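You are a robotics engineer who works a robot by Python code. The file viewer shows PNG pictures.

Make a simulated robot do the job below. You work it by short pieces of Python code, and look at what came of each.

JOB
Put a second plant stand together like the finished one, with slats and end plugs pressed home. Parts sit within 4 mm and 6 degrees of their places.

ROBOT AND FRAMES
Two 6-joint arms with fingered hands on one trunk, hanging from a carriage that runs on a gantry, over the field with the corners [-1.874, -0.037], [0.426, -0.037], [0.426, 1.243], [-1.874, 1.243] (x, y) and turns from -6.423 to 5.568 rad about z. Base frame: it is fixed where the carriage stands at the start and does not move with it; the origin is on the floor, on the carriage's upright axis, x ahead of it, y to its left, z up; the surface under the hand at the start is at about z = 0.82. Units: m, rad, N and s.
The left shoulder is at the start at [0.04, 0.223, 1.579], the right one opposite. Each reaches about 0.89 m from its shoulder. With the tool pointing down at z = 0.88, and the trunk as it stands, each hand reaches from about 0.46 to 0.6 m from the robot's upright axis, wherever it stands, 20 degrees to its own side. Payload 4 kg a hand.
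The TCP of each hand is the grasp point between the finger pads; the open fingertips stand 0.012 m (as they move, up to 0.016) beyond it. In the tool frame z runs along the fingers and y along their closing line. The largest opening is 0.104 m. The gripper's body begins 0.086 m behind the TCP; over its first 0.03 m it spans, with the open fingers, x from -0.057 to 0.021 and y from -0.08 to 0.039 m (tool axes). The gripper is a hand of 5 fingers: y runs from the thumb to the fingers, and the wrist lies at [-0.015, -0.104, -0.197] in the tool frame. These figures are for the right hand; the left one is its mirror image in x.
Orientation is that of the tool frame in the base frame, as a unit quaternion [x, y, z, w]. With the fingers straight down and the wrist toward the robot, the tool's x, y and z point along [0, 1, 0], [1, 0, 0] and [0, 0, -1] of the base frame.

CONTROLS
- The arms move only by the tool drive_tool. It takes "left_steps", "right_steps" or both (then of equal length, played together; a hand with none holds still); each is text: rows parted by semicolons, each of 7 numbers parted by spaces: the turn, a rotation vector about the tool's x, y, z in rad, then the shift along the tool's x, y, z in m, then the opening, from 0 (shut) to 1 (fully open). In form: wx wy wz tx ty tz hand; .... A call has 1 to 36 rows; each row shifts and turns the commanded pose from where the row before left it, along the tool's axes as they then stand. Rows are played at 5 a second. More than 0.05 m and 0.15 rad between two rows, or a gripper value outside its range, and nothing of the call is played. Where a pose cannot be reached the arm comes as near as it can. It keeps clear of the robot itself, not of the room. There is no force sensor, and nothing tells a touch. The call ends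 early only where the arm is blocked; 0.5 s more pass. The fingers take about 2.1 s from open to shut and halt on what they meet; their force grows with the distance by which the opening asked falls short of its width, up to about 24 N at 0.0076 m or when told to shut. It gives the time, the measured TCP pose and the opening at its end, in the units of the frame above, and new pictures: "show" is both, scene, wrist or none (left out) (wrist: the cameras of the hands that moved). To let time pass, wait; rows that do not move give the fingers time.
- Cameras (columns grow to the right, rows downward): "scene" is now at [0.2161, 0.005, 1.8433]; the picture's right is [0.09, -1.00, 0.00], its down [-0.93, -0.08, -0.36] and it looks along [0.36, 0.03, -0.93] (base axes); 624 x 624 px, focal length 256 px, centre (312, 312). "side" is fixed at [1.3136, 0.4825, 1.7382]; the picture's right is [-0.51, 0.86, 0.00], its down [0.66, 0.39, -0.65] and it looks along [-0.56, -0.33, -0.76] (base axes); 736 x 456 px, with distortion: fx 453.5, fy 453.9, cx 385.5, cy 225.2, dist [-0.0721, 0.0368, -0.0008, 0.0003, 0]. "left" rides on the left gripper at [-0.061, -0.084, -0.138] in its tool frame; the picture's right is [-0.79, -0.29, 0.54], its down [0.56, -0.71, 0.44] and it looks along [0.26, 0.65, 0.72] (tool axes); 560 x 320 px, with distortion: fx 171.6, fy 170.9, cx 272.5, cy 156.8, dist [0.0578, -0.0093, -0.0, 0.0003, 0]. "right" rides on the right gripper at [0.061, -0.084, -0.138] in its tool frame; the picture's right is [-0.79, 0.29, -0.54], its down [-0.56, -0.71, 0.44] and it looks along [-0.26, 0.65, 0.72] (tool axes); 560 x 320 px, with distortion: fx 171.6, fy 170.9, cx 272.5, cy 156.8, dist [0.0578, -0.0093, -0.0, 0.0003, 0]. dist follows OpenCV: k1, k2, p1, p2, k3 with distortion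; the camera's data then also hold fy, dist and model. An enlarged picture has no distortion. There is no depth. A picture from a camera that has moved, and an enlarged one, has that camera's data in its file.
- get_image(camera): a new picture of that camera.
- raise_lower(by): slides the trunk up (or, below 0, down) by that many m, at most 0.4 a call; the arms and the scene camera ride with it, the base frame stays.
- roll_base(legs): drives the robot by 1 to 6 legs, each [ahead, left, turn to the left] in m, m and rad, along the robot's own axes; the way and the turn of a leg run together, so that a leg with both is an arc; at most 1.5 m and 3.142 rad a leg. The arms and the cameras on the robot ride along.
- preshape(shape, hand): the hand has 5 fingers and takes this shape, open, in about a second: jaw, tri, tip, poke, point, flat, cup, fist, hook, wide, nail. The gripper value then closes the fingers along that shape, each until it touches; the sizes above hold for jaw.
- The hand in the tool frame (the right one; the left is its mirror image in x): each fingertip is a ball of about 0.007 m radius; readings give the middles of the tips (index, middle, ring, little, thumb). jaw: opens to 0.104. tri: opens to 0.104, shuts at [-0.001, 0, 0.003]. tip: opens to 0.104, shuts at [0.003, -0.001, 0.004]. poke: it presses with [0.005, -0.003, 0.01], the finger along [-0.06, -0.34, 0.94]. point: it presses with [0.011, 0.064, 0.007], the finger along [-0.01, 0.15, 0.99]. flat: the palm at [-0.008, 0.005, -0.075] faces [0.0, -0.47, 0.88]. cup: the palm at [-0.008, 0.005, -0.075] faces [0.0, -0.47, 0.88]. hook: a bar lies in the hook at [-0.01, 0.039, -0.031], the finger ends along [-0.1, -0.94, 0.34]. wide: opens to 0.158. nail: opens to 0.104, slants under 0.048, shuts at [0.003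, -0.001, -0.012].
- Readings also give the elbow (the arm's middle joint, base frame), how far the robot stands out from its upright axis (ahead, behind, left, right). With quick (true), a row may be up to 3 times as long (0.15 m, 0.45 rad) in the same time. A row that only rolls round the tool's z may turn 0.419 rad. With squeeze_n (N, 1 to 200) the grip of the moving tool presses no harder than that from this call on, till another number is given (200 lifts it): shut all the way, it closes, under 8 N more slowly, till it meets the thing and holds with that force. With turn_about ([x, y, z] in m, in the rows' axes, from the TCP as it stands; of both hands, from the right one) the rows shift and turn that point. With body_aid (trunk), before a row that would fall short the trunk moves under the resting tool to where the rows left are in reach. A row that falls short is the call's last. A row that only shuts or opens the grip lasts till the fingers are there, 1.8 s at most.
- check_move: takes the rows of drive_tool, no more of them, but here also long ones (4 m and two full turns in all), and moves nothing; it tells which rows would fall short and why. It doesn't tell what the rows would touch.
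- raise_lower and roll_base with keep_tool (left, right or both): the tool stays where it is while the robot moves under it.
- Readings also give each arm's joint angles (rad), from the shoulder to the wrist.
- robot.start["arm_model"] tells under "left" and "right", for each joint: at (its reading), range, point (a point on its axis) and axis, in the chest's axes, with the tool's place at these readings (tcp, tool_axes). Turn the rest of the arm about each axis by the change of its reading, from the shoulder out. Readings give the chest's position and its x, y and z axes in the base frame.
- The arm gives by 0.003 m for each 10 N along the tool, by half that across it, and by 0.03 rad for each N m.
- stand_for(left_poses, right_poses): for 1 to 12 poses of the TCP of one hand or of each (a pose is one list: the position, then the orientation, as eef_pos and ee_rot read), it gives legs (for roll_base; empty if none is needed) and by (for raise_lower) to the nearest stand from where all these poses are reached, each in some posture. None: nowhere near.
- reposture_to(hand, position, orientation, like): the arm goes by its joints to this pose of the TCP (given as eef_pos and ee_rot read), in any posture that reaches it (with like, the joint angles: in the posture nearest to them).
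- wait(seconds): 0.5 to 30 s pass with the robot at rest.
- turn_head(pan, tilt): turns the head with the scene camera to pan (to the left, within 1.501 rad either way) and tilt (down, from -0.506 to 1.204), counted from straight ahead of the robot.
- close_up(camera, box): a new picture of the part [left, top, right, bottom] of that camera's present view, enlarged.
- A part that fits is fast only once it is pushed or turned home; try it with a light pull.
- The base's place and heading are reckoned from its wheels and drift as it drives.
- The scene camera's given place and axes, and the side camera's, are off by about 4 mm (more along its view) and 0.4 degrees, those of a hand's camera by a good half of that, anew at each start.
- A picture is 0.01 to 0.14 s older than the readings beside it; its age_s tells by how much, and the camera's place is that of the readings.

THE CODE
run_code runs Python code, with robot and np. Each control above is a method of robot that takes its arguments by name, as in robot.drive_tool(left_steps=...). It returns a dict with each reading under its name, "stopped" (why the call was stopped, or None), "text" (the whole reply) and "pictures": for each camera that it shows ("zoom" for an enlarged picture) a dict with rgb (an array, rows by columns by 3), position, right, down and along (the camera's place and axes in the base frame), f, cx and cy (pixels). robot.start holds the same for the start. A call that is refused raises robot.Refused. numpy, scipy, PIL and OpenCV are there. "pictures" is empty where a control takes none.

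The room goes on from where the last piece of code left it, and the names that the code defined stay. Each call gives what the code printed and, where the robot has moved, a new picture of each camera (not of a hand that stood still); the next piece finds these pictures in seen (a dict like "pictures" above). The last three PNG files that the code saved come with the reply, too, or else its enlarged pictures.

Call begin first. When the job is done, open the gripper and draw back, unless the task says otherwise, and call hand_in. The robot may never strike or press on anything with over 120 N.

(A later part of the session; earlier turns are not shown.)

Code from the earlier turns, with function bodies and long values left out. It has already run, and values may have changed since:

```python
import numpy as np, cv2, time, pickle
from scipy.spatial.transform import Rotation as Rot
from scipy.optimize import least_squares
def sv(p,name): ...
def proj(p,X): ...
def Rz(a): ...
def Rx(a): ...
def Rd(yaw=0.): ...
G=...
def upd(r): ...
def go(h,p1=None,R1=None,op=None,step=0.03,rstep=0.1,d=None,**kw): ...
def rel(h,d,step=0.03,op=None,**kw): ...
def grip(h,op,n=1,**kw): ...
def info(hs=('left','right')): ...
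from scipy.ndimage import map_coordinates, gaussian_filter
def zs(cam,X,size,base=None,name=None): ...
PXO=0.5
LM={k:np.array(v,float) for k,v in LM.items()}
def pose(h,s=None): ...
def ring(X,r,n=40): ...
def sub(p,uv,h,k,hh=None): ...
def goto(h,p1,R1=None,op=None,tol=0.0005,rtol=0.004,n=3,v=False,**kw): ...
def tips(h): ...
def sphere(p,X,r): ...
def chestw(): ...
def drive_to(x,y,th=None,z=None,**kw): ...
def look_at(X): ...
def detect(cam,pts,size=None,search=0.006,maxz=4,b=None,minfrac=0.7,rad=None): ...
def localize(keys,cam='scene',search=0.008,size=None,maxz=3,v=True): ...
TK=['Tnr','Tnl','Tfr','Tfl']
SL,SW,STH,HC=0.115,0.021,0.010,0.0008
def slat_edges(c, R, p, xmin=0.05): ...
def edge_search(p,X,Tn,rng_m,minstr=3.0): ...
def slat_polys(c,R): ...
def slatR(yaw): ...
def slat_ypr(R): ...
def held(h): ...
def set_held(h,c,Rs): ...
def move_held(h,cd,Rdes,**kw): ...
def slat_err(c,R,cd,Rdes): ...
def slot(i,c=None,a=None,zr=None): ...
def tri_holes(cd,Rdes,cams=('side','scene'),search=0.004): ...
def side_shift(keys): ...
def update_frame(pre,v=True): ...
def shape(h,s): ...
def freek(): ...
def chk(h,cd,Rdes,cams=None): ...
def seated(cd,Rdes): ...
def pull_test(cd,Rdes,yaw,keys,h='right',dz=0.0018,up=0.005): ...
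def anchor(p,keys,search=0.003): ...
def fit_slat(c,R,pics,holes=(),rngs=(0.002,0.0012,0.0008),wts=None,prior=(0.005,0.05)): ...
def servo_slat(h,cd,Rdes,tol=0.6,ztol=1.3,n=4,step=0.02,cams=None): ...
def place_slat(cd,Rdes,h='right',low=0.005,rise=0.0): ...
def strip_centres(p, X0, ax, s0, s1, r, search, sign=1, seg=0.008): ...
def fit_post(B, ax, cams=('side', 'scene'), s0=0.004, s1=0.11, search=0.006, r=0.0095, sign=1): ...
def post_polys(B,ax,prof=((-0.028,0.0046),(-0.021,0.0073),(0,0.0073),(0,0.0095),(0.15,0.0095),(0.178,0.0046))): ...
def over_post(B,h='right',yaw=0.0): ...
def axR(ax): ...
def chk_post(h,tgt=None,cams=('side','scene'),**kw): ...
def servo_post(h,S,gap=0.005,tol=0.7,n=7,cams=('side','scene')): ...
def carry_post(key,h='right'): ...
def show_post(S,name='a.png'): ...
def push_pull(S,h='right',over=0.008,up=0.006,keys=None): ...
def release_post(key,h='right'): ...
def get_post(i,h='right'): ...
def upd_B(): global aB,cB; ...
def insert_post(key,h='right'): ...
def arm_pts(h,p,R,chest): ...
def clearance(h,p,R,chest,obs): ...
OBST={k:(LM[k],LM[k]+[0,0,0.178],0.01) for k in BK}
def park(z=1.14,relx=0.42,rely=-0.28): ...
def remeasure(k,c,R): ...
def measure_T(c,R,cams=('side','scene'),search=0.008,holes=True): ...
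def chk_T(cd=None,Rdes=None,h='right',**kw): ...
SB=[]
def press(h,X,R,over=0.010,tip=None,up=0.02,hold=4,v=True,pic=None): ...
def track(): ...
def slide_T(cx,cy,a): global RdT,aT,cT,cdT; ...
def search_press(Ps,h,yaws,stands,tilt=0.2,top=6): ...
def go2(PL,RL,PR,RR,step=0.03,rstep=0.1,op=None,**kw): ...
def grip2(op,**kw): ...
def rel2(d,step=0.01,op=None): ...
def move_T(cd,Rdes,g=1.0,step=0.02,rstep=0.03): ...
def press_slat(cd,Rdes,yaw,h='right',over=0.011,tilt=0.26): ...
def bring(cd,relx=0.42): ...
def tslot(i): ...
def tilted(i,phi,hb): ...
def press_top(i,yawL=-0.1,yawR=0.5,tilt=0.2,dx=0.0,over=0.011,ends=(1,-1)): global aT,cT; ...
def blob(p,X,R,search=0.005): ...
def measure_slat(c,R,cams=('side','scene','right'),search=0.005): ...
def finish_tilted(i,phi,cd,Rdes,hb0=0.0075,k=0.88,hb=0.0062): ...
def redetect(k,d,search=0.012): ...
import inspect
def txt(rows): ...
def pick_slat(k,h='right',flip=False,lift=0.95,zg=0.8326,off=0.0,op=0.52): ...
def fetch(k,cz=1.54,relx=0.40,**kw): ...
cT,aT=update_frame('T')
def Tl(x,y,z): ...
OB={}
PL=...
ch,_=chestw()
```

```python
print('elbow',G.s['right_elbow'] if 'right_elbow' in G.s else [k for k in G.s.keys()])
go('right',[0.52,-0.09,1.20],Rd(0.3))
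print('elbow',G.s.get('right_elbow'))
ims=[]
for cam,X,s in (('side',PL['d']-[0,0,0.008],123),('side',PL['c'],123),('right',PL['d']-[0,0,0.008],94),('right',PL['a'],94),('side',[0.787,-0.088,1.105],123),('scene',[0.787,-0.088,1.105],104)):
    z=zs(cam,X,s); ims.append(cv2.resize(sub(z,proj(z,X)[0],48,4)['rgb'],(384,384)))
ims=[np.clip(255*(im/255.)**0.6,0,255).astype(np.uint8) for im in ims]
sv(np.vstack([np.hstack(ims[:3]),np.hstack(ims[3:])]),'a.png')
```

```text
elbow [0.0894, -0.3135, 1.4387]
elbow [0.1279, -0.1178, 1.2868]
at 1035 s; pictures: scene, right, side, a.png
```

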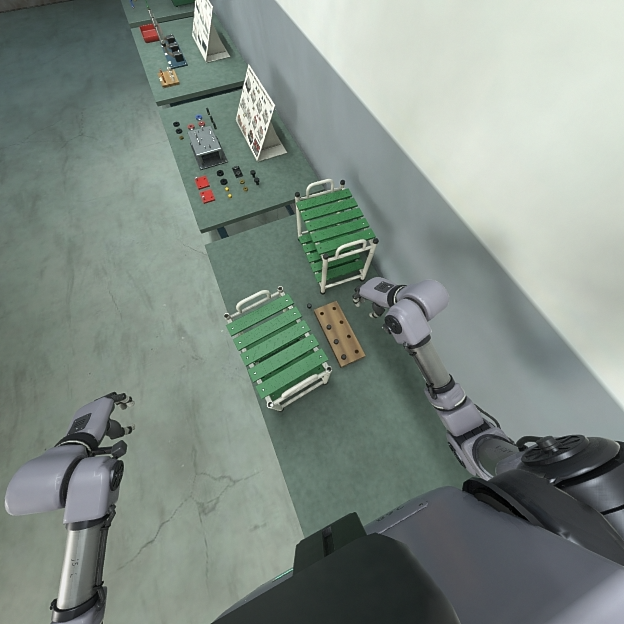

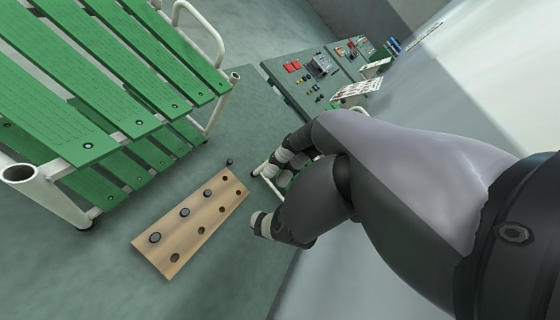

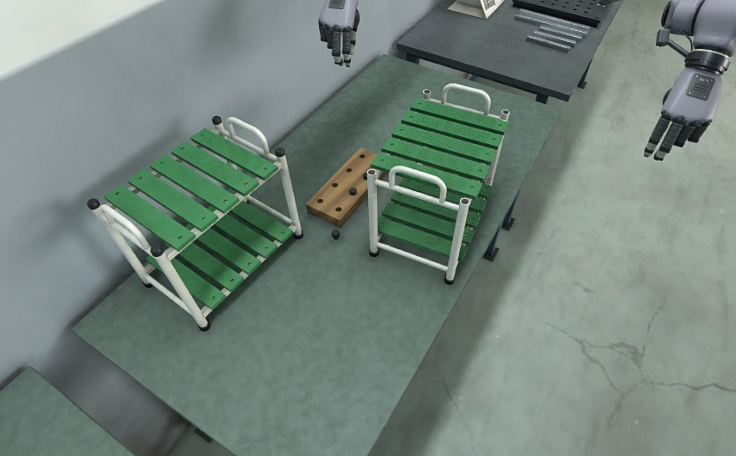

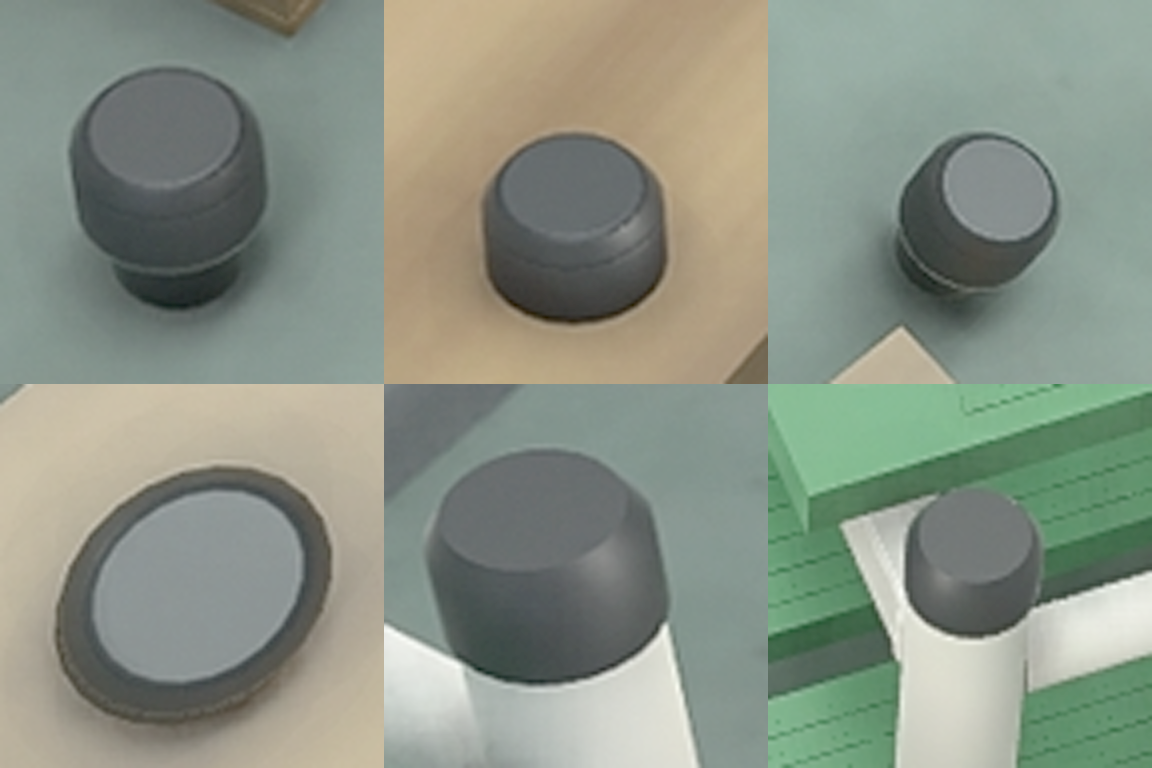

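```python
src='''
from scipy.spatial import ConvexHull
PS=np.array([0.0105,0.008,0.0085,0.012,0.0073,0.012])  # Rc,h1,Rt,h2,Rs,L
_t=np.linspace(0,2*np.pi,96,endpoint=False); _C=np.c_[np.cos(_t),np.sin(_t),0*_t]
def plug_pts(B,Q,S=None):
    S=PS if S is None else S
    rg=lambda r,z:B+(r*_C+[0,0,z])@Q.T
    return [np.vstack([rg(S[0],0),rg(S[0],S[1]),rg(S[2],S[3])]),np.vstack([rg(S[4],0),rg(S[4],-S[5]+0.0015),rg(S[4]-0.001,-S[5])])]
def plug_edges(p,B,Q,rg,stem=True,cap=True,S=None,occ=(),minc=12):
    if 'gray' not in p: p['gray']=gaussian_filter(p['rgb'].astype(np.float32).max(2),0.7)
    U=[proj(p,P) for P in plug_pts(B,Q,S)]; Hh=[ConvexHull(u) for u in U]; mpp=((B-p['position'])@p['along'])/p['f']; out=[]
    for j in ([0] if cap else [])+([1] if stem else []):
        V=U[j][Hh[j].vertices]; V=np.vstack([V,V[:1]]); L=np.r_[0,np.cumsum(np.linalg.norm(np.diff(V,axis=0),axis=1))]
        s=np.linspace(0,L[-1],60,endpoint=False); X=np.c_[np.interp(s,L,V[:,0]),np.interp(s,L,V[:,1])]
        i=np.searchsorted(L,s,side='right')-1; T=V[i+1]-V[i]; T/=np.linalg.norm(T,axis=1,keepdims=True); N=np.c_[T[:,1],-T[:,0]]
        N*=np.sign(((X-V.mean(0))*N).sum(1))[:,None]; ok=np.ones(60,bool)
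        if stem or j==1:
            E=Hh[1-j].equations; ok&=(X@E[:,:2].T+E[:,2]).max(1)>0.0008/mpp
        for c,r in occ:
            dd=(c-p['position'])@p['along']; ok&=np.linalg.norm(X-proj(p,c)[0],axis=1)>r*p['f']/dd
        r=max(rg/mpp,2.0); ss=np.linspace(-r,r,41); P=X[:,None]+ss[None,:,None]*N[:,None]-PXO
        pr=map_coordinates(p['gray'],[P[...,1],P[...,0]],order=1,mode='nearest'); g=np.gradient(pr,axis=1); k=g.argmax(1); st=g.max(1)
        w=np.clip(g-0.6*st[:,None],0,None)*(np.abs(ss[None]-ss[k][:,None])<2.0); d=(w*ss).sum(1)/(w.sum(1)+1e-9)
        P2=X[:,None]+(d[:,None]+np.array([-2.5,2.5]))[...,None]*N[:,None]-PXO; io=map_coordinates(p['gray'],[P2[...,1],P2[...,0]],order=1,mode='nearest')
        Hh_,W_=p['gray'].shape
        ok&=(k>0)&(k<40)&(io[:,1]-io[:,0]>minc)&(io[:,0]<105)&(X[:,0]>5)&(X[:,1]>5)&(X[:,0]<W_-5)&(X[:,1]<Hh_-5)
        out.append((p,j,(X+d[:,None]*N)[ok],N[ok],mpp))
    return out
def plug_res(data,B,Q,S=None):
    PP=plug_pts(B,Q,S); out=[]
    for p,j,E,N,mpp in data:
        if len(E): out.append(((proj(p,PP[j])@N.T).max(0)-(E*N).sum(1))*mpp/0.0002)
    return np.concatenate(out) if out else np.zeros(0)
def fit_plug(pics,B,Q=np.eye(3),rngs=(0.003,0.0015,0.0008),stem=True,cap=True,prior=(0.004,0.004,0.004,0.05),occ=()):
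    B=np.array(B,float); x=np.zeros(5); pr=np.array(list(prior)+[prior[3]])
    f=lambda x:(B+x[:3],Rot.from_rotvec([x[3],x[4],0]).as_matrix()@Q)
    for rg in rngs:
        data=[d for p in pics for d in plug_edges(p,*f(x),rg,stem,cap,occ=occ)]
        s=least_squares(lambda x:np.r_[x/pr,plug_res(data,*f(x))],x,loss='cauchy' if rg<0.002 else 'soft_l1',f_scale=1.5,x_scale=[1e-3]*3+[5e-2]*2); x=s.x
    G.data=data; G.m=float(np.median(np.abs(s.fun[5:]))*0.2) if len(s.fun)>5 else 9; G.got=' '.join('%s%s%d'%(d[0]['cam'][:2],'CS'[d[1]],len(d[2])) for d in data)
    return f(x)
def show_plug(pics,B,Q,half=0.025,px=300,data=None,extra=()):
    ims=[]
    for p in pics:
        mpp=((B-p['position'])@p['along'])/p['f']; c=proj(p,B)[0]; k=px/(2*half/mpp)
        M=np.array([[k,0,px/2-k*(c[0]-PXO)],[0,k,px/2-k*(c[1]-PXO)]]); im=cv2.warpAffine(p['rgb'],M,(px,px),flags=cv2.INTER_CUBIC); im=np.clip(255*(im/255.)**0.65,0,255).astype(np.uint8)
        tf=lambda u:((u-c)*k+px/2)
        for P in plug_pts(B,Q):
            u=proj(p,P); cv2.polylines(im,[(tf(u[ConvexHull(u).vertices])*16).astype(np.int32)],True,(255,0,0),1,cv2.LINE_AA,4)
        for P in extra: cv2.polylines(im,[(tf(proj(p,P))*16).astype(np.int32)],True,(0,128,255),1,cv2.LINE_AA,4)
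        for d in (data or []):
            if d[0] is p:
                for e in d[2]: cv2.circle(im,tuple(int(v) for v in tf(e)*16),20,(255,255,0),-1,cv2.LINE_AA,4)
        ims.append(im)
    return np.hstack(ims)
ZS={'side':123,'scene':104,'right':110,'left':110}
'''
open('/workdir/lib18.py','w').write(src); exec(src)
ANCH=['Tnr','Tfr','Tnl','Tfl']
pics={k:[zs(c,PL[k],ZS[c]) for c in (('side','scene','right') if k in 'cd' else ('scene','right'))] for k in PL}
PB={}; rows=[]
for k in PL:
    B0=np.r_[PL[k][:2],0.8555] if k!='d' else np.r_[PL[k][:2],0.833]
    B,Q=fit_plug(pics[k],B0,stem=(k=='d'),prior=(0.004,0.004,0.002,1e-4),rngs=(0.004,0.003,0.0015,0.001)); PB[k]=B; print(k,B,G.got,'%.2f'%G.m)
    if k in 'cd': rows.append(show_plug(pics[k],B,Q,0.02,data=G.data))
sv(np.vstack(rows),'a.png')
```

```text
a [ 0.4712 -0.0362  0.8535] scC60 riC57 0.14
b [ 0.5416 -0.0362  0.8527] scC60 riC60 0.09
c [ 0.6111 -0.036   0.8544] siC60 scC60 riC60 0.21
d [ 0.7434 -0.0034  0.8326] siC45 siS20 scC46 scS10 riC45 riS15 0.16
at 1035 s; pictures: a.png
```

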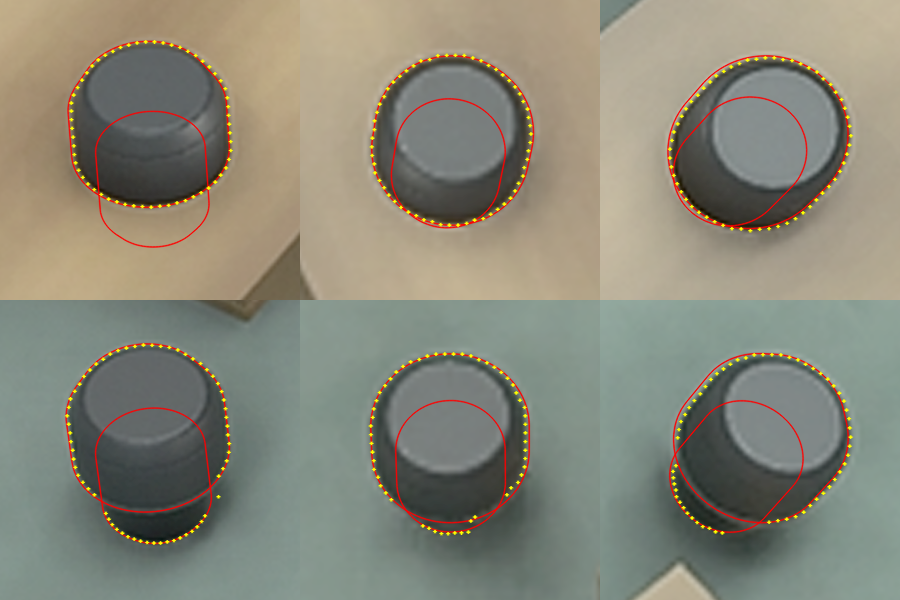

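```python
for k in 'abc': PB[k][2]=0.8552
src='''
def pathclear(h,p1,R1,n=6,chest=None):
    p0,R0_=pose(h); c,th=chestw(); ch=np.r_[c,th] if chest is None else chest; best=(9,None,None); emax=0
    rv=Rot.from_matrix(R1@R0_.T).as_rotvec()
    for t in np.linspace(0,1,n+1)[1:]:
        q,e,o=clearance(h,p0+t*(np.array(p1)-p0),Rot.from_rotvec(t*rv).as_matrix()@R0_,ch,OB); k=min(o,key=o.get); emax=max(emax,e)
        if o[k]<best[0]: best=(float(o[k]),k,round(float(t),2))
    return best,emax
def sgo(h,p1,R1=None,minc=0.012,**kw):
    R1=pose(h)[1] if R1 is None else R1
    b,e=pathclear(h,p1,R1)
    if b[0]<minc or e>0.002: raise RuntimeError('clearance %s ik %s'%(b,e))
    if b[0]<0.03: print('  clear',b)
    return goto(h,p1,R1,**kw)
GP=np.array([-0.0007,0.001,0.0])
def plug_grip_pose(B,yaw,dz=0.0115):
    R=Rd(yaw)@Rx(-0.045); return B+[0,0,dz]-Rd(yaw)@GP,R
def look_plug(B,Q=np.eye(3),cams=('side','scene','right'),name='a.png',extra=(),half=0.025,**kw):
    pics=[zs(c,B,ZS[c]) for c in cams]
    for p in pics:
        if p['cam']=='scene': anchor(p,ANCH)
    T=tips('right'); occ=[(T[i],0.0085) for i in (0,1,4)]
    B1,Q1=fit_plug(pics,B,Q,occ=occ,**kw); G.pics=pics
    print('  plug',B1,'d',((B1-B)*1e3).round(1),'axis',np.degrees(Q1[:2,2]).round(1),G.got,'%.2f'%G.m)
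    if name: sv(show_plug(pics,B1,Q1,half,px=380,data=G.data,extra=extra),name)
    return B1,Q1
'''
open('/workdir/lib19.py','w').write(src); exec(src)
B=PB['a']; P,R=plug_grip_pose(B,0.6)
drive_to(B[0]-0.45,B[1]+0.26,0)
sgo('right',[P[0],P[1],1.14],R,n=1)
drive_to(B[0]-0.45,B[1]+0.26,0,z=1.54); look_at(B+[0.05,0.1,0.1])
localize(TK+SB,maxz=2)
sgo('right',P+[0,0,0.03],R,n=2,tol=0.001,rtol=0.008)
B1,Q1=look_plug(B,stem=False,prior=(0.004,0.004,0.0005,1e-4))
info('right')
```

```text
localize ['Tnr', 'Tnl', 'Tfr', 'Tfl'] shift mm [ 0.  -0.3] rot 0.0000 res max 0.29 off [-0.0009  0.0009 -0.0003]
  plug [ 0.4715 -0.0363  0.8532] d [ 0.3 -0.1 -2. ] axis [-0.  0.] siC0 scC60 riC47 0.14
right [ 0.4706 -0.0345  0.8972] ypr [34.44 -2.46  0.  ] open 0.0359 tri q [ 0.    0.13  0.    1.39  0.64 -0.88 -0.85]
base [0.0226, 0.2227, -0.0] chest [0.0218, 0.2242, 1.5415] head [-0.314, 1.124] t 1042.8
at 1043 s; pictures: scene, right, left, side, a.png
```

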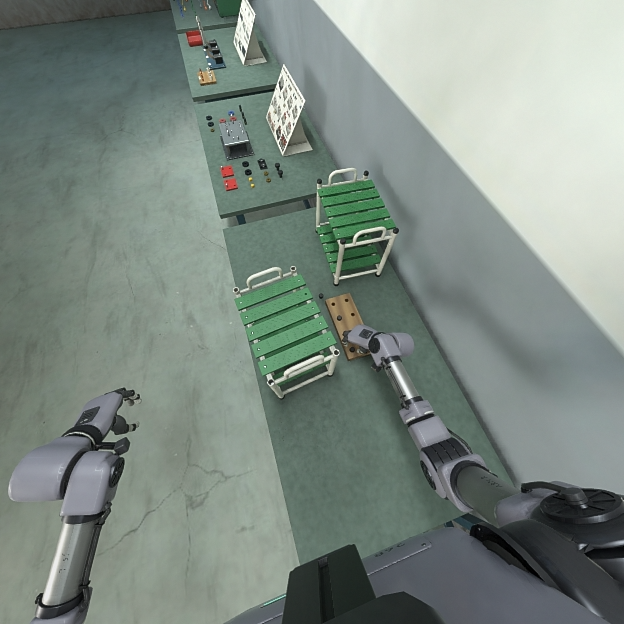

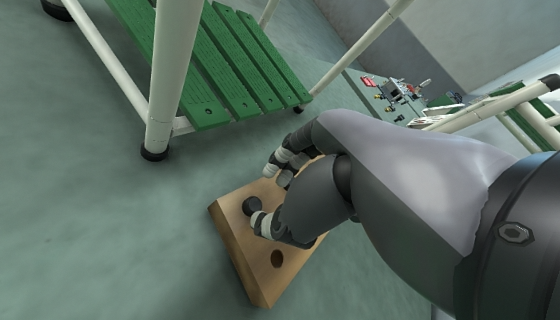

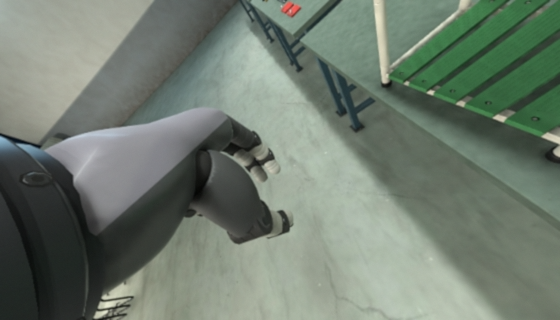

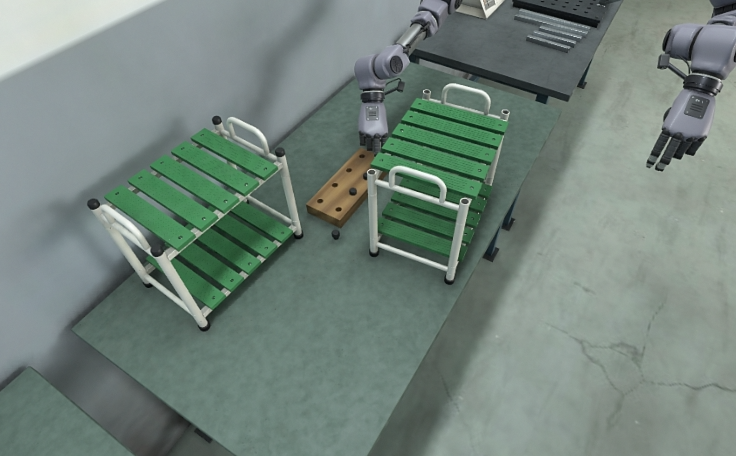

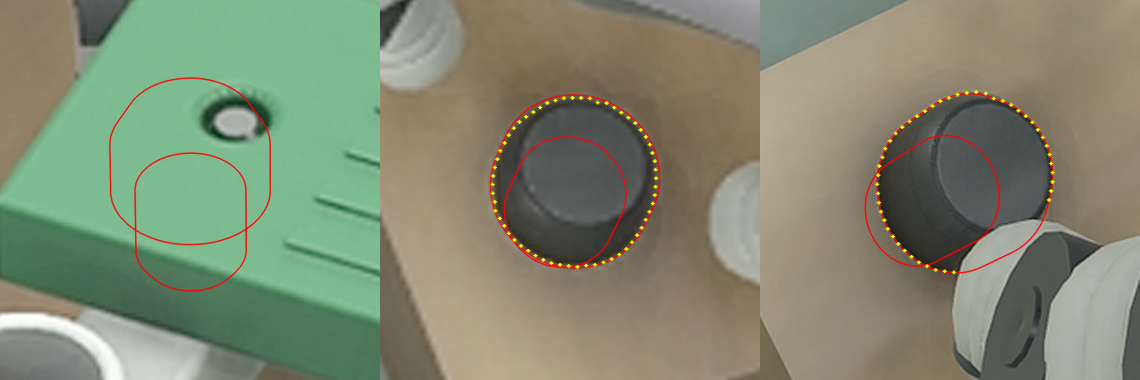

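```python
B=np.r_[B1[:2],0.8548]; P,R=plug_grip_pose(B,0.6)
goto('right',P+[0,0,0.008],R,n=2,tol=0.001,rtol=0.008,step=0.012)
goto('right',P,R,n=1,step=0.004); print((pose('right')[0]-P)*1e3)
for i in range(2):
    dz=pose('right')[0][2]-P[2]
    if 0.003>dz>0.0006: rel('right',[0,0,-dz*0.8]); print((pose('right')[0]-P)*1e3)
grip('right',0,squeeze_n=10); grip('right',0)
print('open',G.s['right_opening'],(pose('right')[0]-P)*1e3,(tips('right')[[0,1,4]]-B)*1e3)
B2,Q2=look_plug(B,stem=False,cams=('scene','right'),name='b.png',prior=(0.002,0.002,0.001,0.03))
set_held('right',B,np.eye(3))
if 0.012<G.s['right_opening']<0.024:
    rel('right',[0,0,0.03],step=0.006)
    B3,Q3=look_plug(*held('right'),cams=('scene','right'),prior=(0.002,0.002,0.002,0.08)); print(G.s['right_opening'])
```

```text
[-1.417  -0.6071 -1.    ]
open 0.012 [-1.317  -0.8071 -1.2   ] [[  4.0229  12.0799   7.1123]
 [ 12.3465  -3.8974   8.1429]
 [-15.6389  -9.4031   6.9517]]
  plug [ 0.4713 -0.0379  0.852 ] d [-0.2 -1.7 -2.8] axis [-1.  11.7] scC26 riC18 0.09
at 1047 s; pictures: scene, right, side, b.png
```

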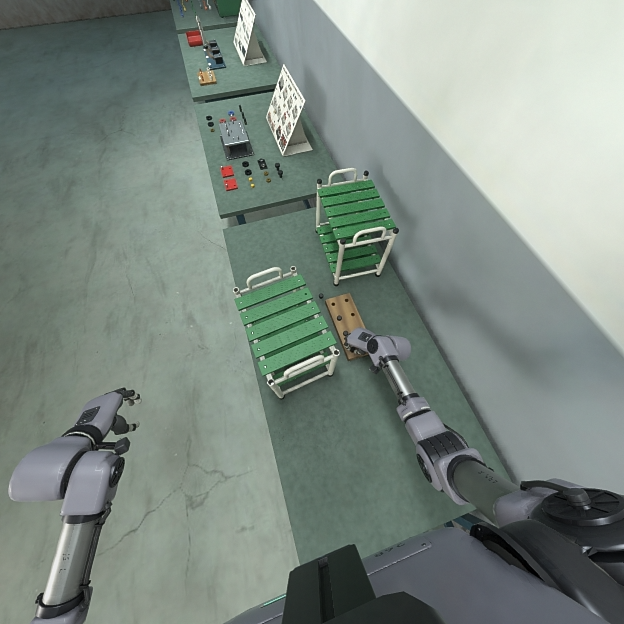

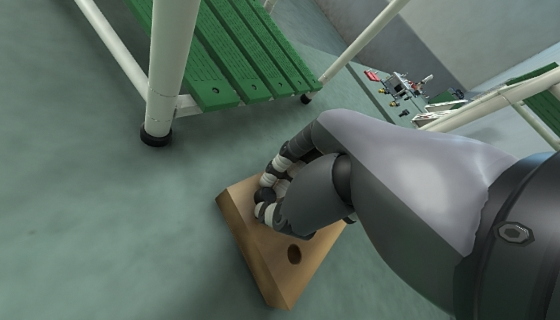

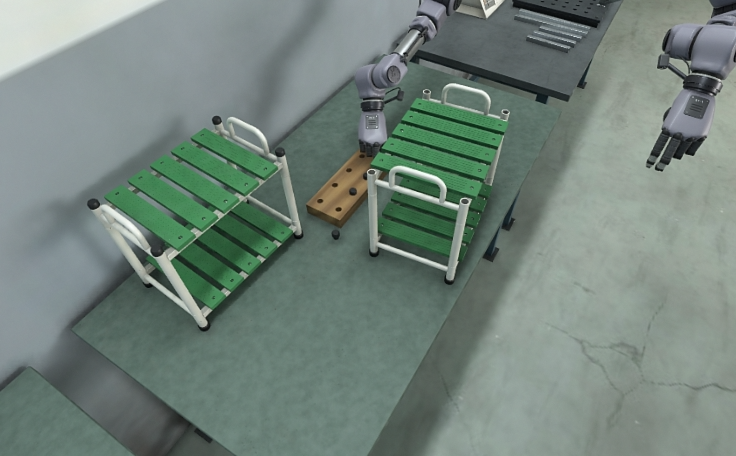

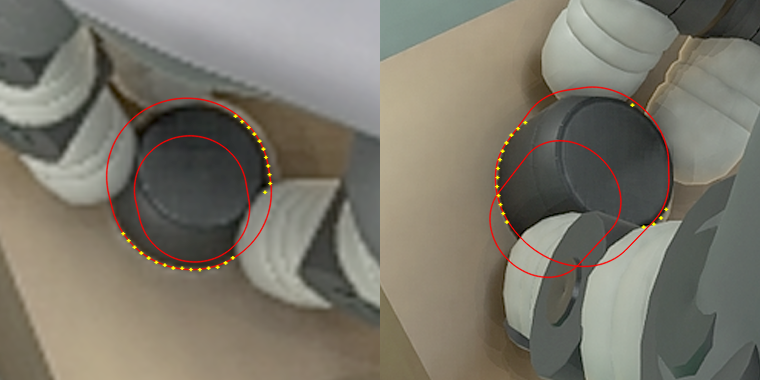

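```python
grip('right',0.30); grip('right',0.30)
print((pose('right')[0]-P)*1e3,(tips('right')[[0,1,4]]-B)[:,2]*1e3)
rel('right',[0.0008,0.0004,-0.0015]); print((pose('right')[0]-P)*1e3,(tips('right')[[0,1,4]]-B)[:,2]*1e3)
rel('right',[0,0,-0.0015]); print((pose('right')[0]-P)*1e3,(tips('right')[[0,1,4]]-B)[:,2]*1e3)
B2,Q2=look_plug(B,stem=False,cams=('scene','right'),name='b.png',prior=(0.002,0.002,0.002,1e-4),half=0.035)
```

```text
[-0.6171 -1.0073  0.7   ] [8.6737 9.0908 8.2516]
[-0.317  -0.6074  1.6   ] [9.4631 9.8475 8.5157]
[ 1.2829 -1.0079  0.8   ] [8.6709 9.0874 8.7279]
  plug [ 0.4717 -0.0363  0.8531] d [ 0.1 -0.  -1.7] axis [-0.  0.] scC54 riC55 0.09
at 1051 s; pictures: scene, right, side, b.png
```

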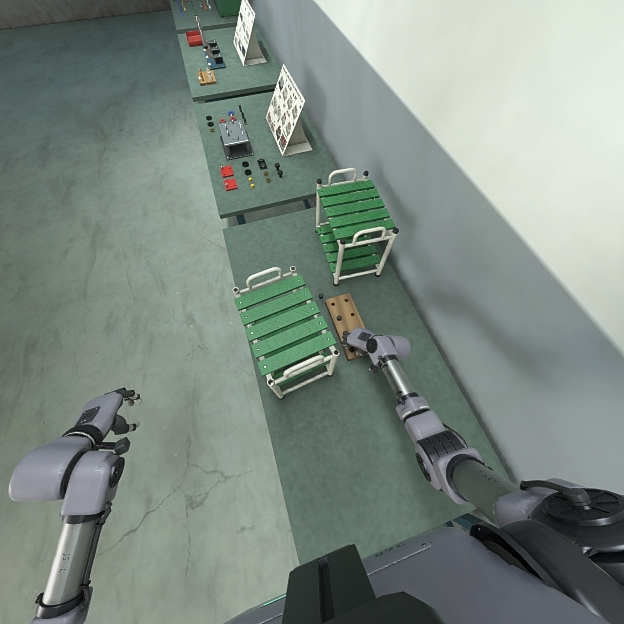

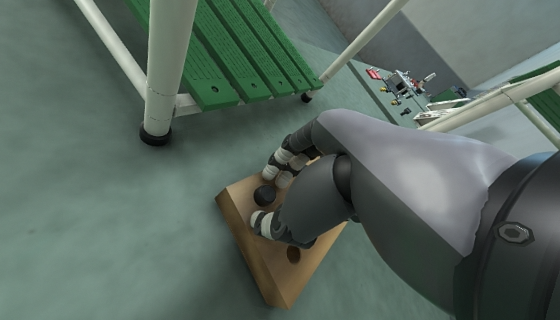

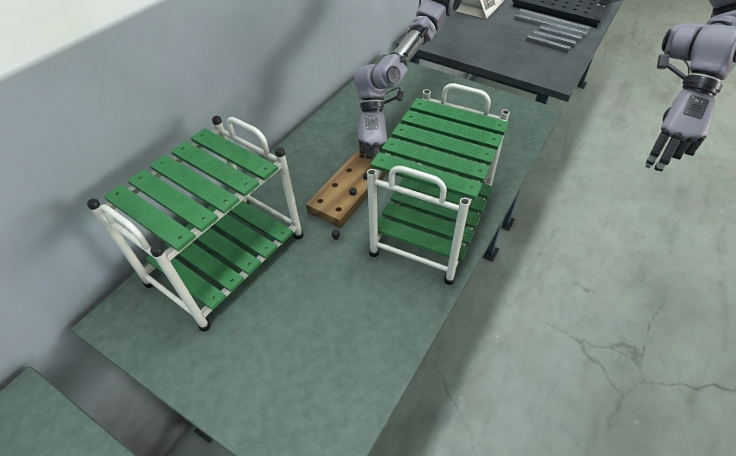

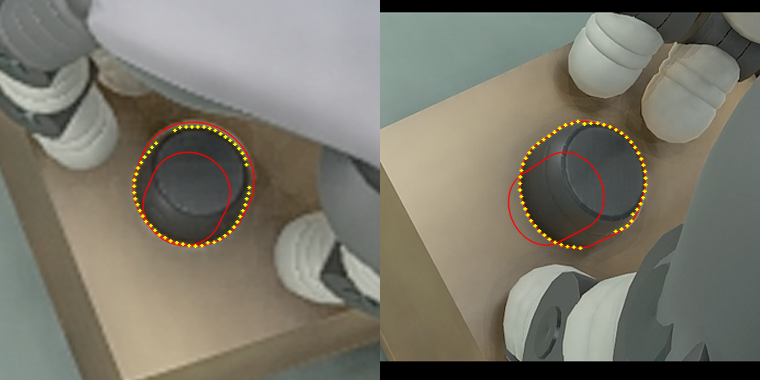

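```python
rel('right',[-0.0005,0.0003,0.002]); print((pose('right')[0]-P)*1e3)
grip('right',0,squeeze_n=10); grip('right',0)
print('open',G.s['right_opening'],(pose('right')[0]-P)*1e3,((tips('right')[[0,1,4]]-B)*1e3).round(1).tolist())
rel('right',[0,0,0.007],step=0.003)
print('open',G.s['right_opening'],(pose('right')[0]-P)*1e3,((tips('right')[[0,1,4]]-B)*1e3).round(1).tolist())
B2,Q2=look_plug(B+[0,0,0.006],stem=False,cams=('scene','right'),name='b.png',prior=(0.002,0.002,0.003,0.01),half=0.035)
```

```text
[-0.6173 -1.8073  0.9   ]
open 0.0146 [-0.1173 -1.6075  0.7   ] [[5.1, 11.3, 9.2], [12.3, -4.6, 9.7], [-14.5, -11.6, 8.3]]
open 0.0146 [0.1836 1.1924 6.5   ] [[5.4, 14.1, 15.0], [12.6, -1.8, 15.5], [-15.5, -8.4, 14.6]]
  plug [ 0.4711 -0.0368  0.8585] d [-0.4 -0.6 -2.3] axis [-0.1 13.6] scC29 riC13 0.10
at 1055 s; pictures: scene, right, side, b.png
```

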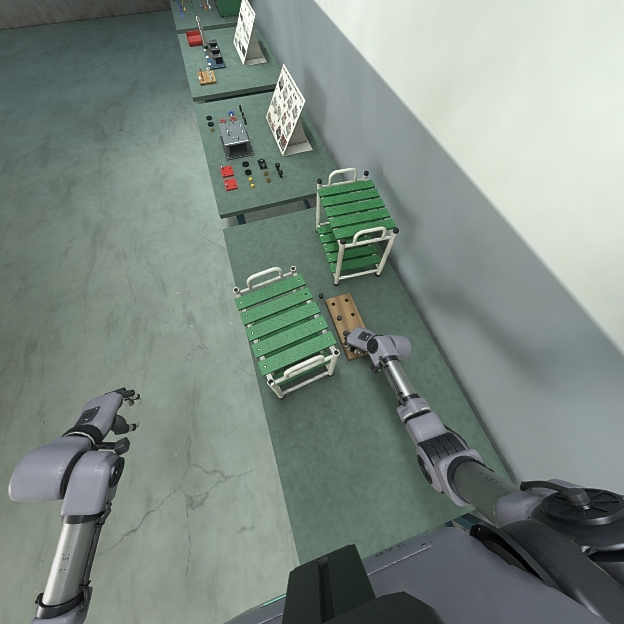

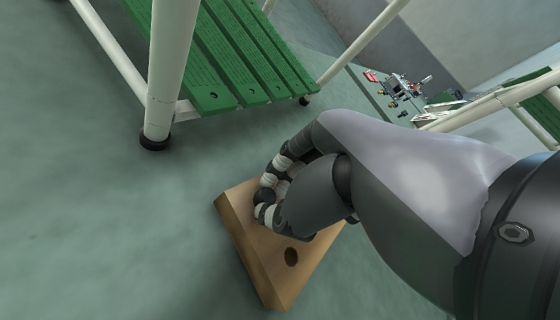

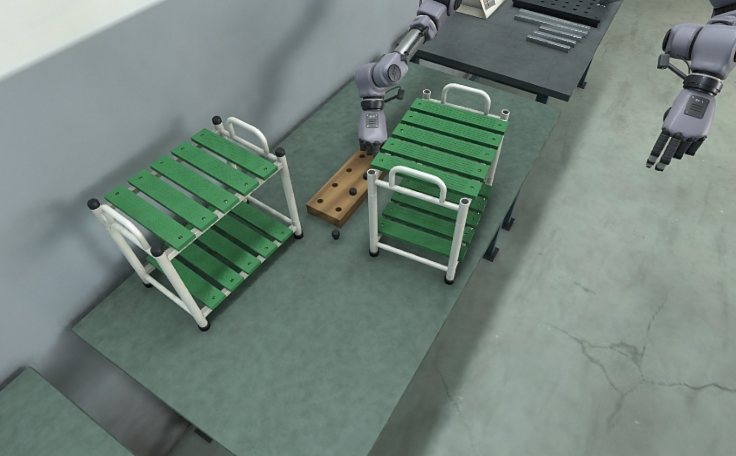

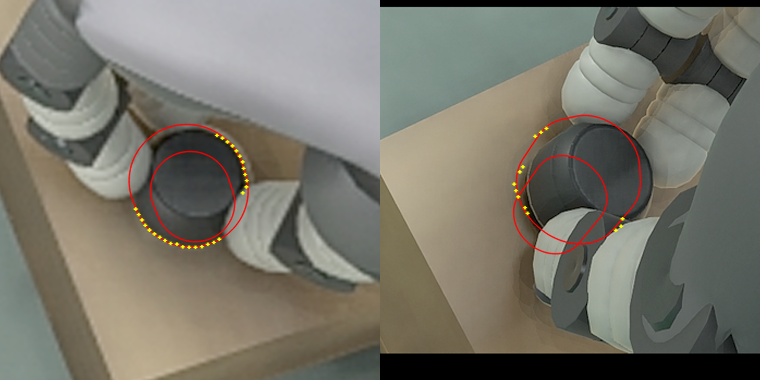

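```python
rel('right',[0,0,0.03],step=0.005)
print('open',G.s['right_opening'])
p,Rm=pose('right'); Bh=p+Rd(0.6)@GP-[0,0,0.0125]
B2,Q2=look_plug(Bh,stem=True,cams=('side','scene','right'),name='b.png',prior=(0.002,0.002,0.003,0.02),half=0.03)
```

```text
open 0.0142
  plug [ 0.471  -0.037   0.8868] d [-1.3  0.3 -3. ] axis [-0.1  1.2] siC3 siS0 scC17 scS0 riC15 riS10 0.25
at 1057 s; pictures: scene, right, side, b.png
```

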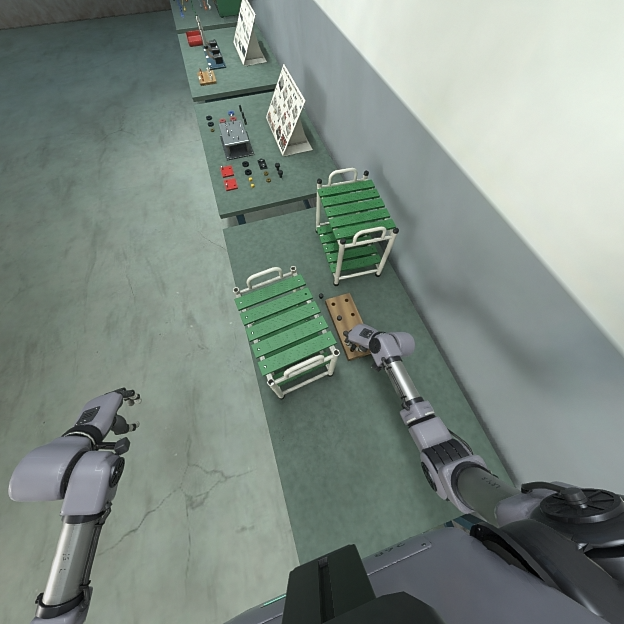

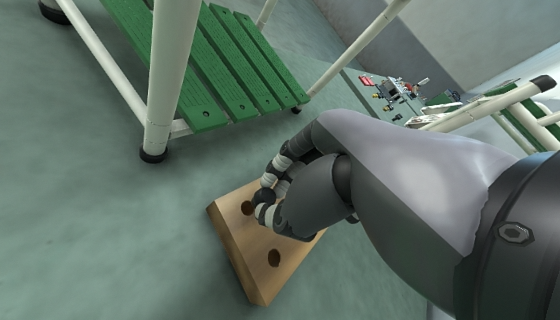

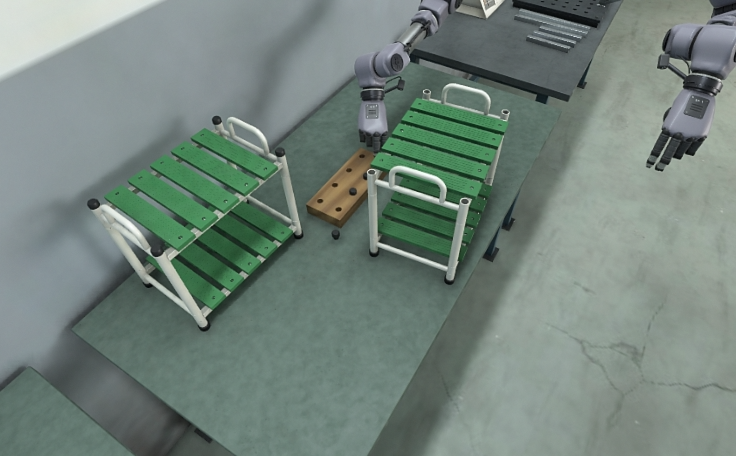

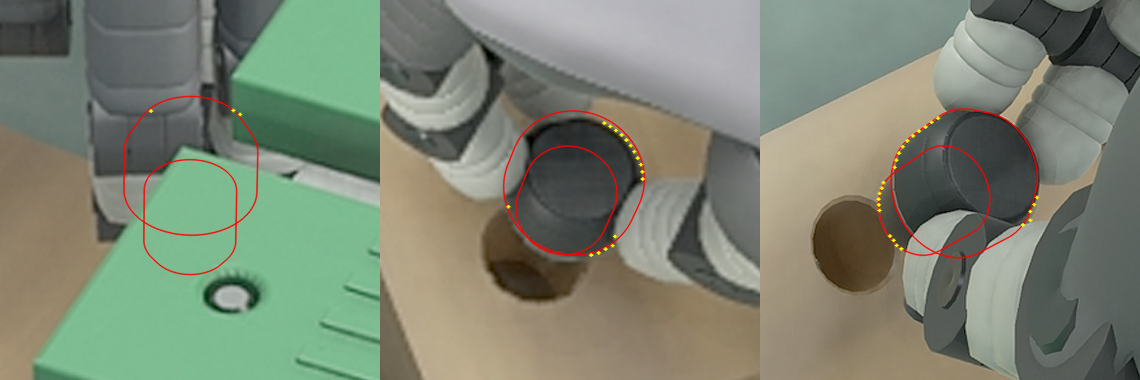

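```python
set_held('right',B2+[0.0003,0,0.001],Q2)
def carry(sock,yaw,relx=0.42,rely=0.28):
    p,R=pose('right'); sgo('right',[p[0],p[1],1.10],R,n=1,step=0.03); print('open',G.s['right_opening'])
    S=LM[sock]; ch,_=chestw()
    upd(robot.raise_lower(by=1.62-ch[2])); ch,_=chestw()
    go('right',[ch[0]+relx,ch[1]-rely,1.19],Rd(yaw)@Rx(-0.045))
    drive_to(S[0]-relx,S[1]+rely,0); look_at(cT); print('open',G.s['right_opening'])
    localize([k for k in TK if k not in PLUGGED]+SB+ST,maxz=2)
PLUGGED=[]
ST=[]
for i in range(-2,3):
    cd,Rdes=tslot(i)
    for s,nm in ((1,'L'),(-1,'R')): LM['sT%d%s'%(i+2,nm)]=cd+Rdes@[s*0.1,0,-HC]; ST.append('sT%d%s'%(i+2,nm))
ANCH=TK+ST
carry('Tnr',0.1)
S=LM['Tnr']; Bh,Qh=held('right'); move_held('right',S+[0,0,0.012+0.010],Qh,step=0.02)
B2,Q2=look_plug(*held('right'),stem=True,cams=('side','scene','right'),name='b.png',prior=(0.002,0.002,0.002,0.02),half=0.035,extra=[ring(S,0.0077),ring(S,0.01)]); print(G.s['right_opening'],(B2-S)*1e3)
```

```text
open 0.0142
open 0.0142
localize ['Tnl', 'Tfl', 'sB0L', 'sT0L', 'sT0R', 'sT1L', 'sT1R', 'sT2L', 'sT2R', 'sT3L', 'sT3R', 'sT4L', 'Tnr', 'Tfr', 'sT4R'] shift mm [-0.4 -0.2] rot 0.0002 res max 0.29 off [-0.0013  0.0006 -0.0001]
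  plug [0.4169 0.0717 1.1243] d [0.6 0.5 3.6] axis [ 1.9 -1.6] siC8 siS26 scC12 scS2 riC11 riS1 0.10
0.0139 [-1.1013  0.4701 24.2702]
at 1065 s; pictures: scene, right, left, side, b.png
```

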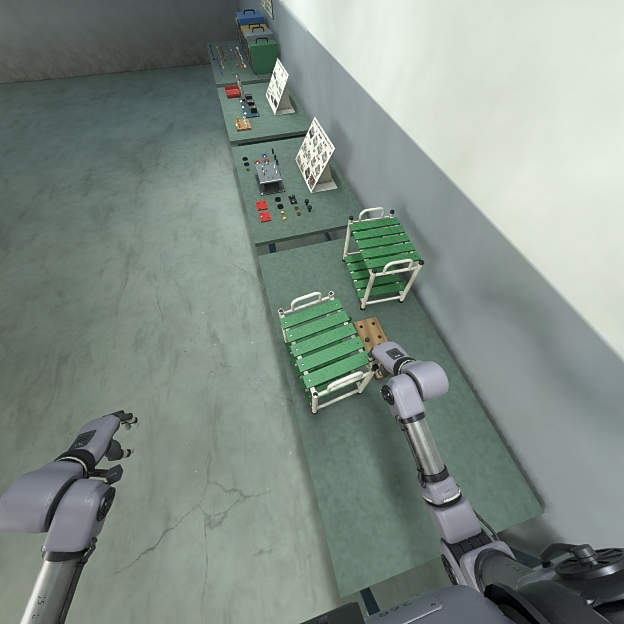

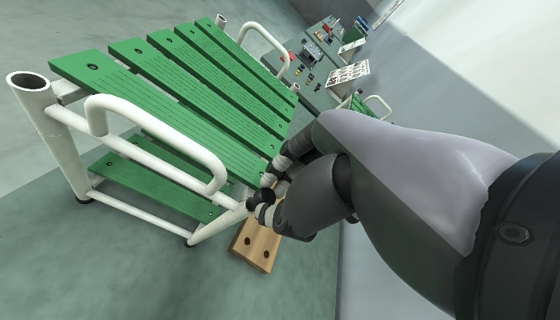

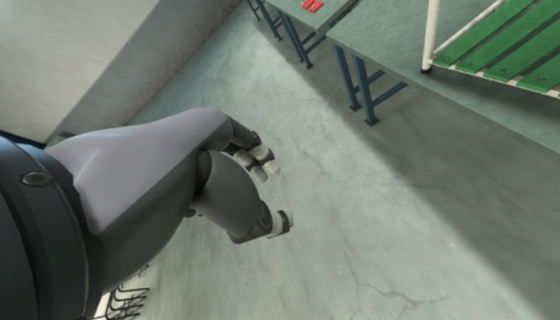

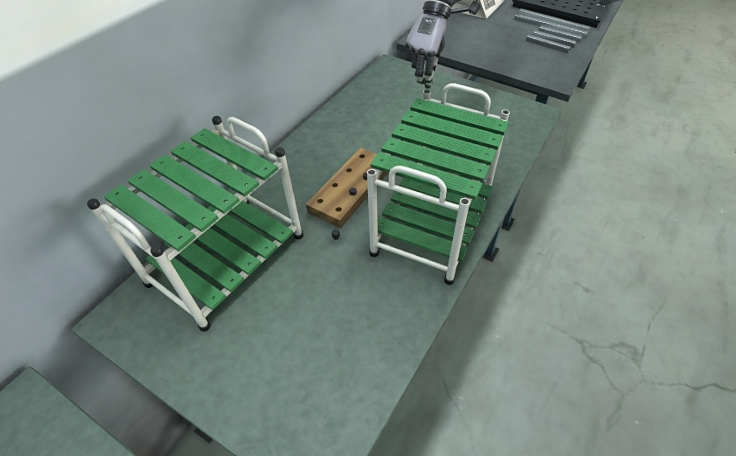

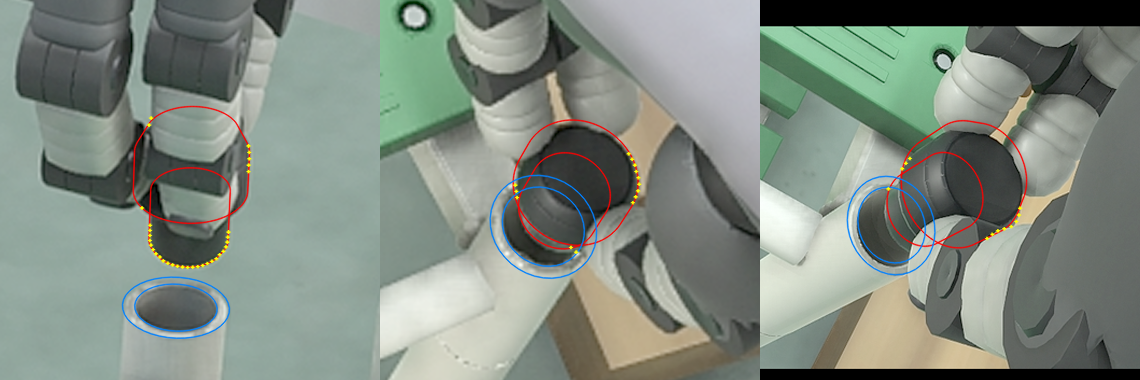

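```python
src='''
def chk_plug(S,cams=('side','scene'),name='b.png',**kw):
    B0,Q0=held('right')
    pics=[zs(c,B0,ZS[c]) for c in cams]
    for p in pics:
        if p['cam']!='side': anchor(p,[k for k in ANCH if k not in PLUGGED and np.linalg.norm(LM[k]-S)>1e-3])
    T=tips('right'); occ=[(T[i],0.007) for i in (0,1,4)]
    B,Q=fit_plug(pics,B0,Q0,occ=occ,prior=(0.0015,0.0015,0.0015,0.01),**kw); G.pics=pics
    e=(B-PS[5]*Q[:,2]-S)*1e3
    print('  tip',e.round(1),'axis',np.degrees(Q[:2,2]).round(1),'jump',((B-B0)*1e3).round(1),G.got,'%.2f'%G.m,'open',G.s['right_opening'])
    if name: sv(show_plug(pics+[zs('right',B0,110)],B,Q,0.03,px=380,data=G.data,extra=[ring(S,0.0077),ring(S,0.01)]),name)
    set_held('right',B,Q); return e
def servo_plug(S,gap=0.004,tol=0.5,n=6,**kw):
    for i in range(n):
        B,Q=held('right'); d=S+[0,0,gap]-(B-PS[5]*Q[:,2]); d[:2]*=0.6 if np.linalg.norm(d[:2])<0.004 else 1
        if abs(d[2])<0.002: d[2]*=0.4
        rel('right',d,step=0.01); e=chk_plug(S,**kw)
        if np.linalg.norm(e[:2])<tol and abs(e[2]-gap*1e3)<1.8: return True
    return np.linalg.norm(e[:2])<2*tol
'''
open('/workdir/lib20.py','w').write(src); exec(src)
set_held('right',B2,Q2)
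print(servo_plug(S))
```

```text
tip [-1.6 -0.1  3.7] axis [ 4.4 -0.1] jump [-0.6  0.6 -2. ] siC19 siS18 scC19 scS3 0.12 open 0.0139
  tip [-0.9 -0.1  3.9] axis [ 4.9 -0.2] jump [-1.  -0.1  0.4] siC19 siS15 scC23 scS2 0.09 open 0.0139
  tip [-0.7 -0.5  3.7] axis [4.9 0.1] jump [ 0.3 -0.3 -0.2] siC20 siS14 scC21 scS1 0.09 open 0.0139
  tip [-0.2  2.5 -0.3] axis [  5.3 -15.3] jump [-0.9 -0.7 -3.7] siC8 siS25 scC20 scS19 0.31 open 0.0139
  tip [-3.3  5.1  7.5] axis [ 12.2 -24.2] jump [-0.5  1.8  2.8] siC11 siS1 scC15 scS25 0.16 open 0.0139
  tip [ 2.2 -2.2  2.9] axis [ 12.6 -19.6] jump [ 1.3 -0.5 -0.4] siC9 siS7 scC19 scS10 0.22 open 0.0139
False
at 1068 s; pictures: scene, right, side, b.png
```

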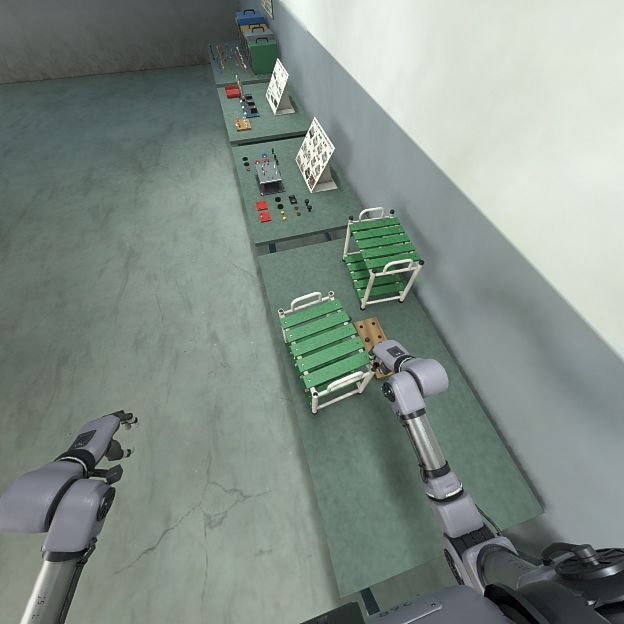

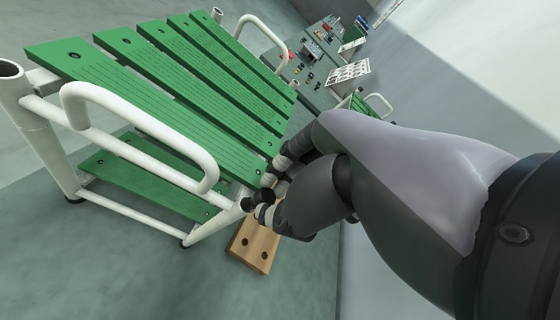

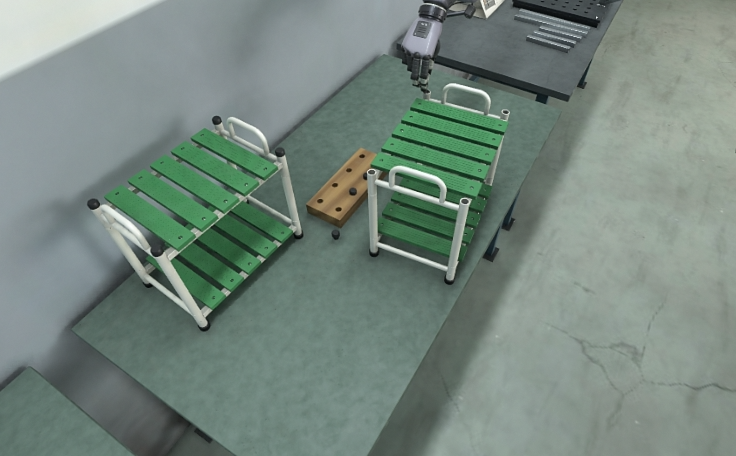

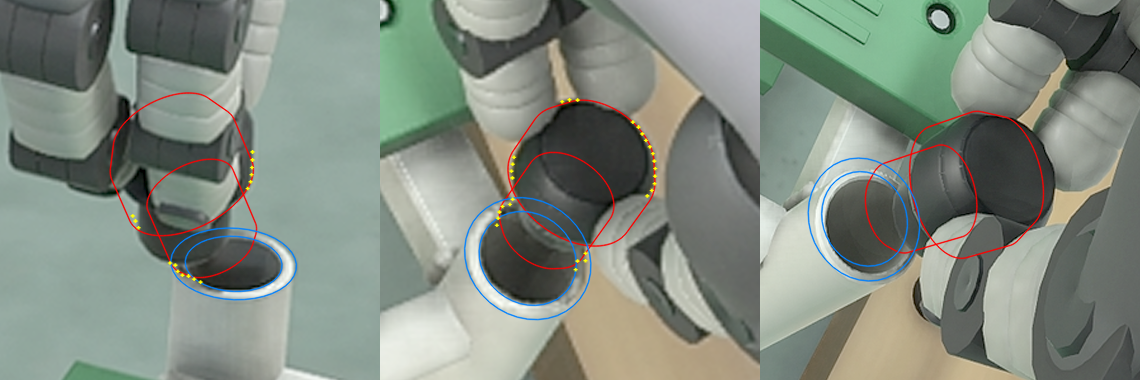

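```python
src='''
def chk_plug(S,cams=('side','scene'),name='b.png',tilt=1e-4,rngs=(0.002,0.0012,0.0008),**kw):
    B0,Q0=held('right')
    pics=[zs(c,B0,ZS[c]) for c in cams]
    for p in pics:
        if p['cam']!='side': anchor(p,[k for k in ANCH if k not in PLUGGED and np.linalg.norm(LM[k]-S)>1e-3])
    T=tips('right'); occ=[(T[i],0.0065) for i in (0,1,4)]+[(X,0.0042) for X in ring(S,0.0048,13)]+[(S,0.003)]
    B,Q=fit_plug(pics,B0,Q0,occ=occ,prior=(0.0012,0.0012,0.0012,tilt),rngs=rngs,**kw); G.pics=pics
    e=(B-PS[5]*Q[:,2]-S)*1e3
    print('  tip',e.round(1),'axis',np.degrees(Q[:2,2]).round(1),'jump',((B-B0)*1e3).round(1),G.got,'%.2f'%G.m,'open',G.s['right_opening'])
    if name: sv(show_plug(pics+[zs('right',B0,110)],B,Q,0.03,px=380,data=G.data,extra=[ring(S,0.0077),ring(S,0.01)]),name)
    set_held('right',B,Q); return e
'''
open('/workdir/lib21.py','w').write(src); exec(src)
rel('right',[0,0,0.014],step=0.007)
p,R=pose('right'); set_held('right',p+Rd(0.1)@GP-[0,0,0.012],np.eye(3))
move_held('right',S+[0,0,0.012+0.013],np.eye(3))
chk_plug(S,rngs=(0.003,0.002,0.0012,0.0008),name='a.png'); chk_plug(S,tilt=0.01)
```

```text
tip [-1.6  1.  13. ] axis [ 0. -0.] jump [-2.1  1.9  0.5] siC17 siS29 scC24 scS0 0.16 open 0.0136
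  tip [-2.4  0.9 12.8] axis [ 3.2 -0.4] jump [-0.2 -0.1 -0.3] siC19 siS28 scC23 scS0 0.07 open 0.0136
at 1069 s; pictures: scene, right, side, a.png, b.png
```

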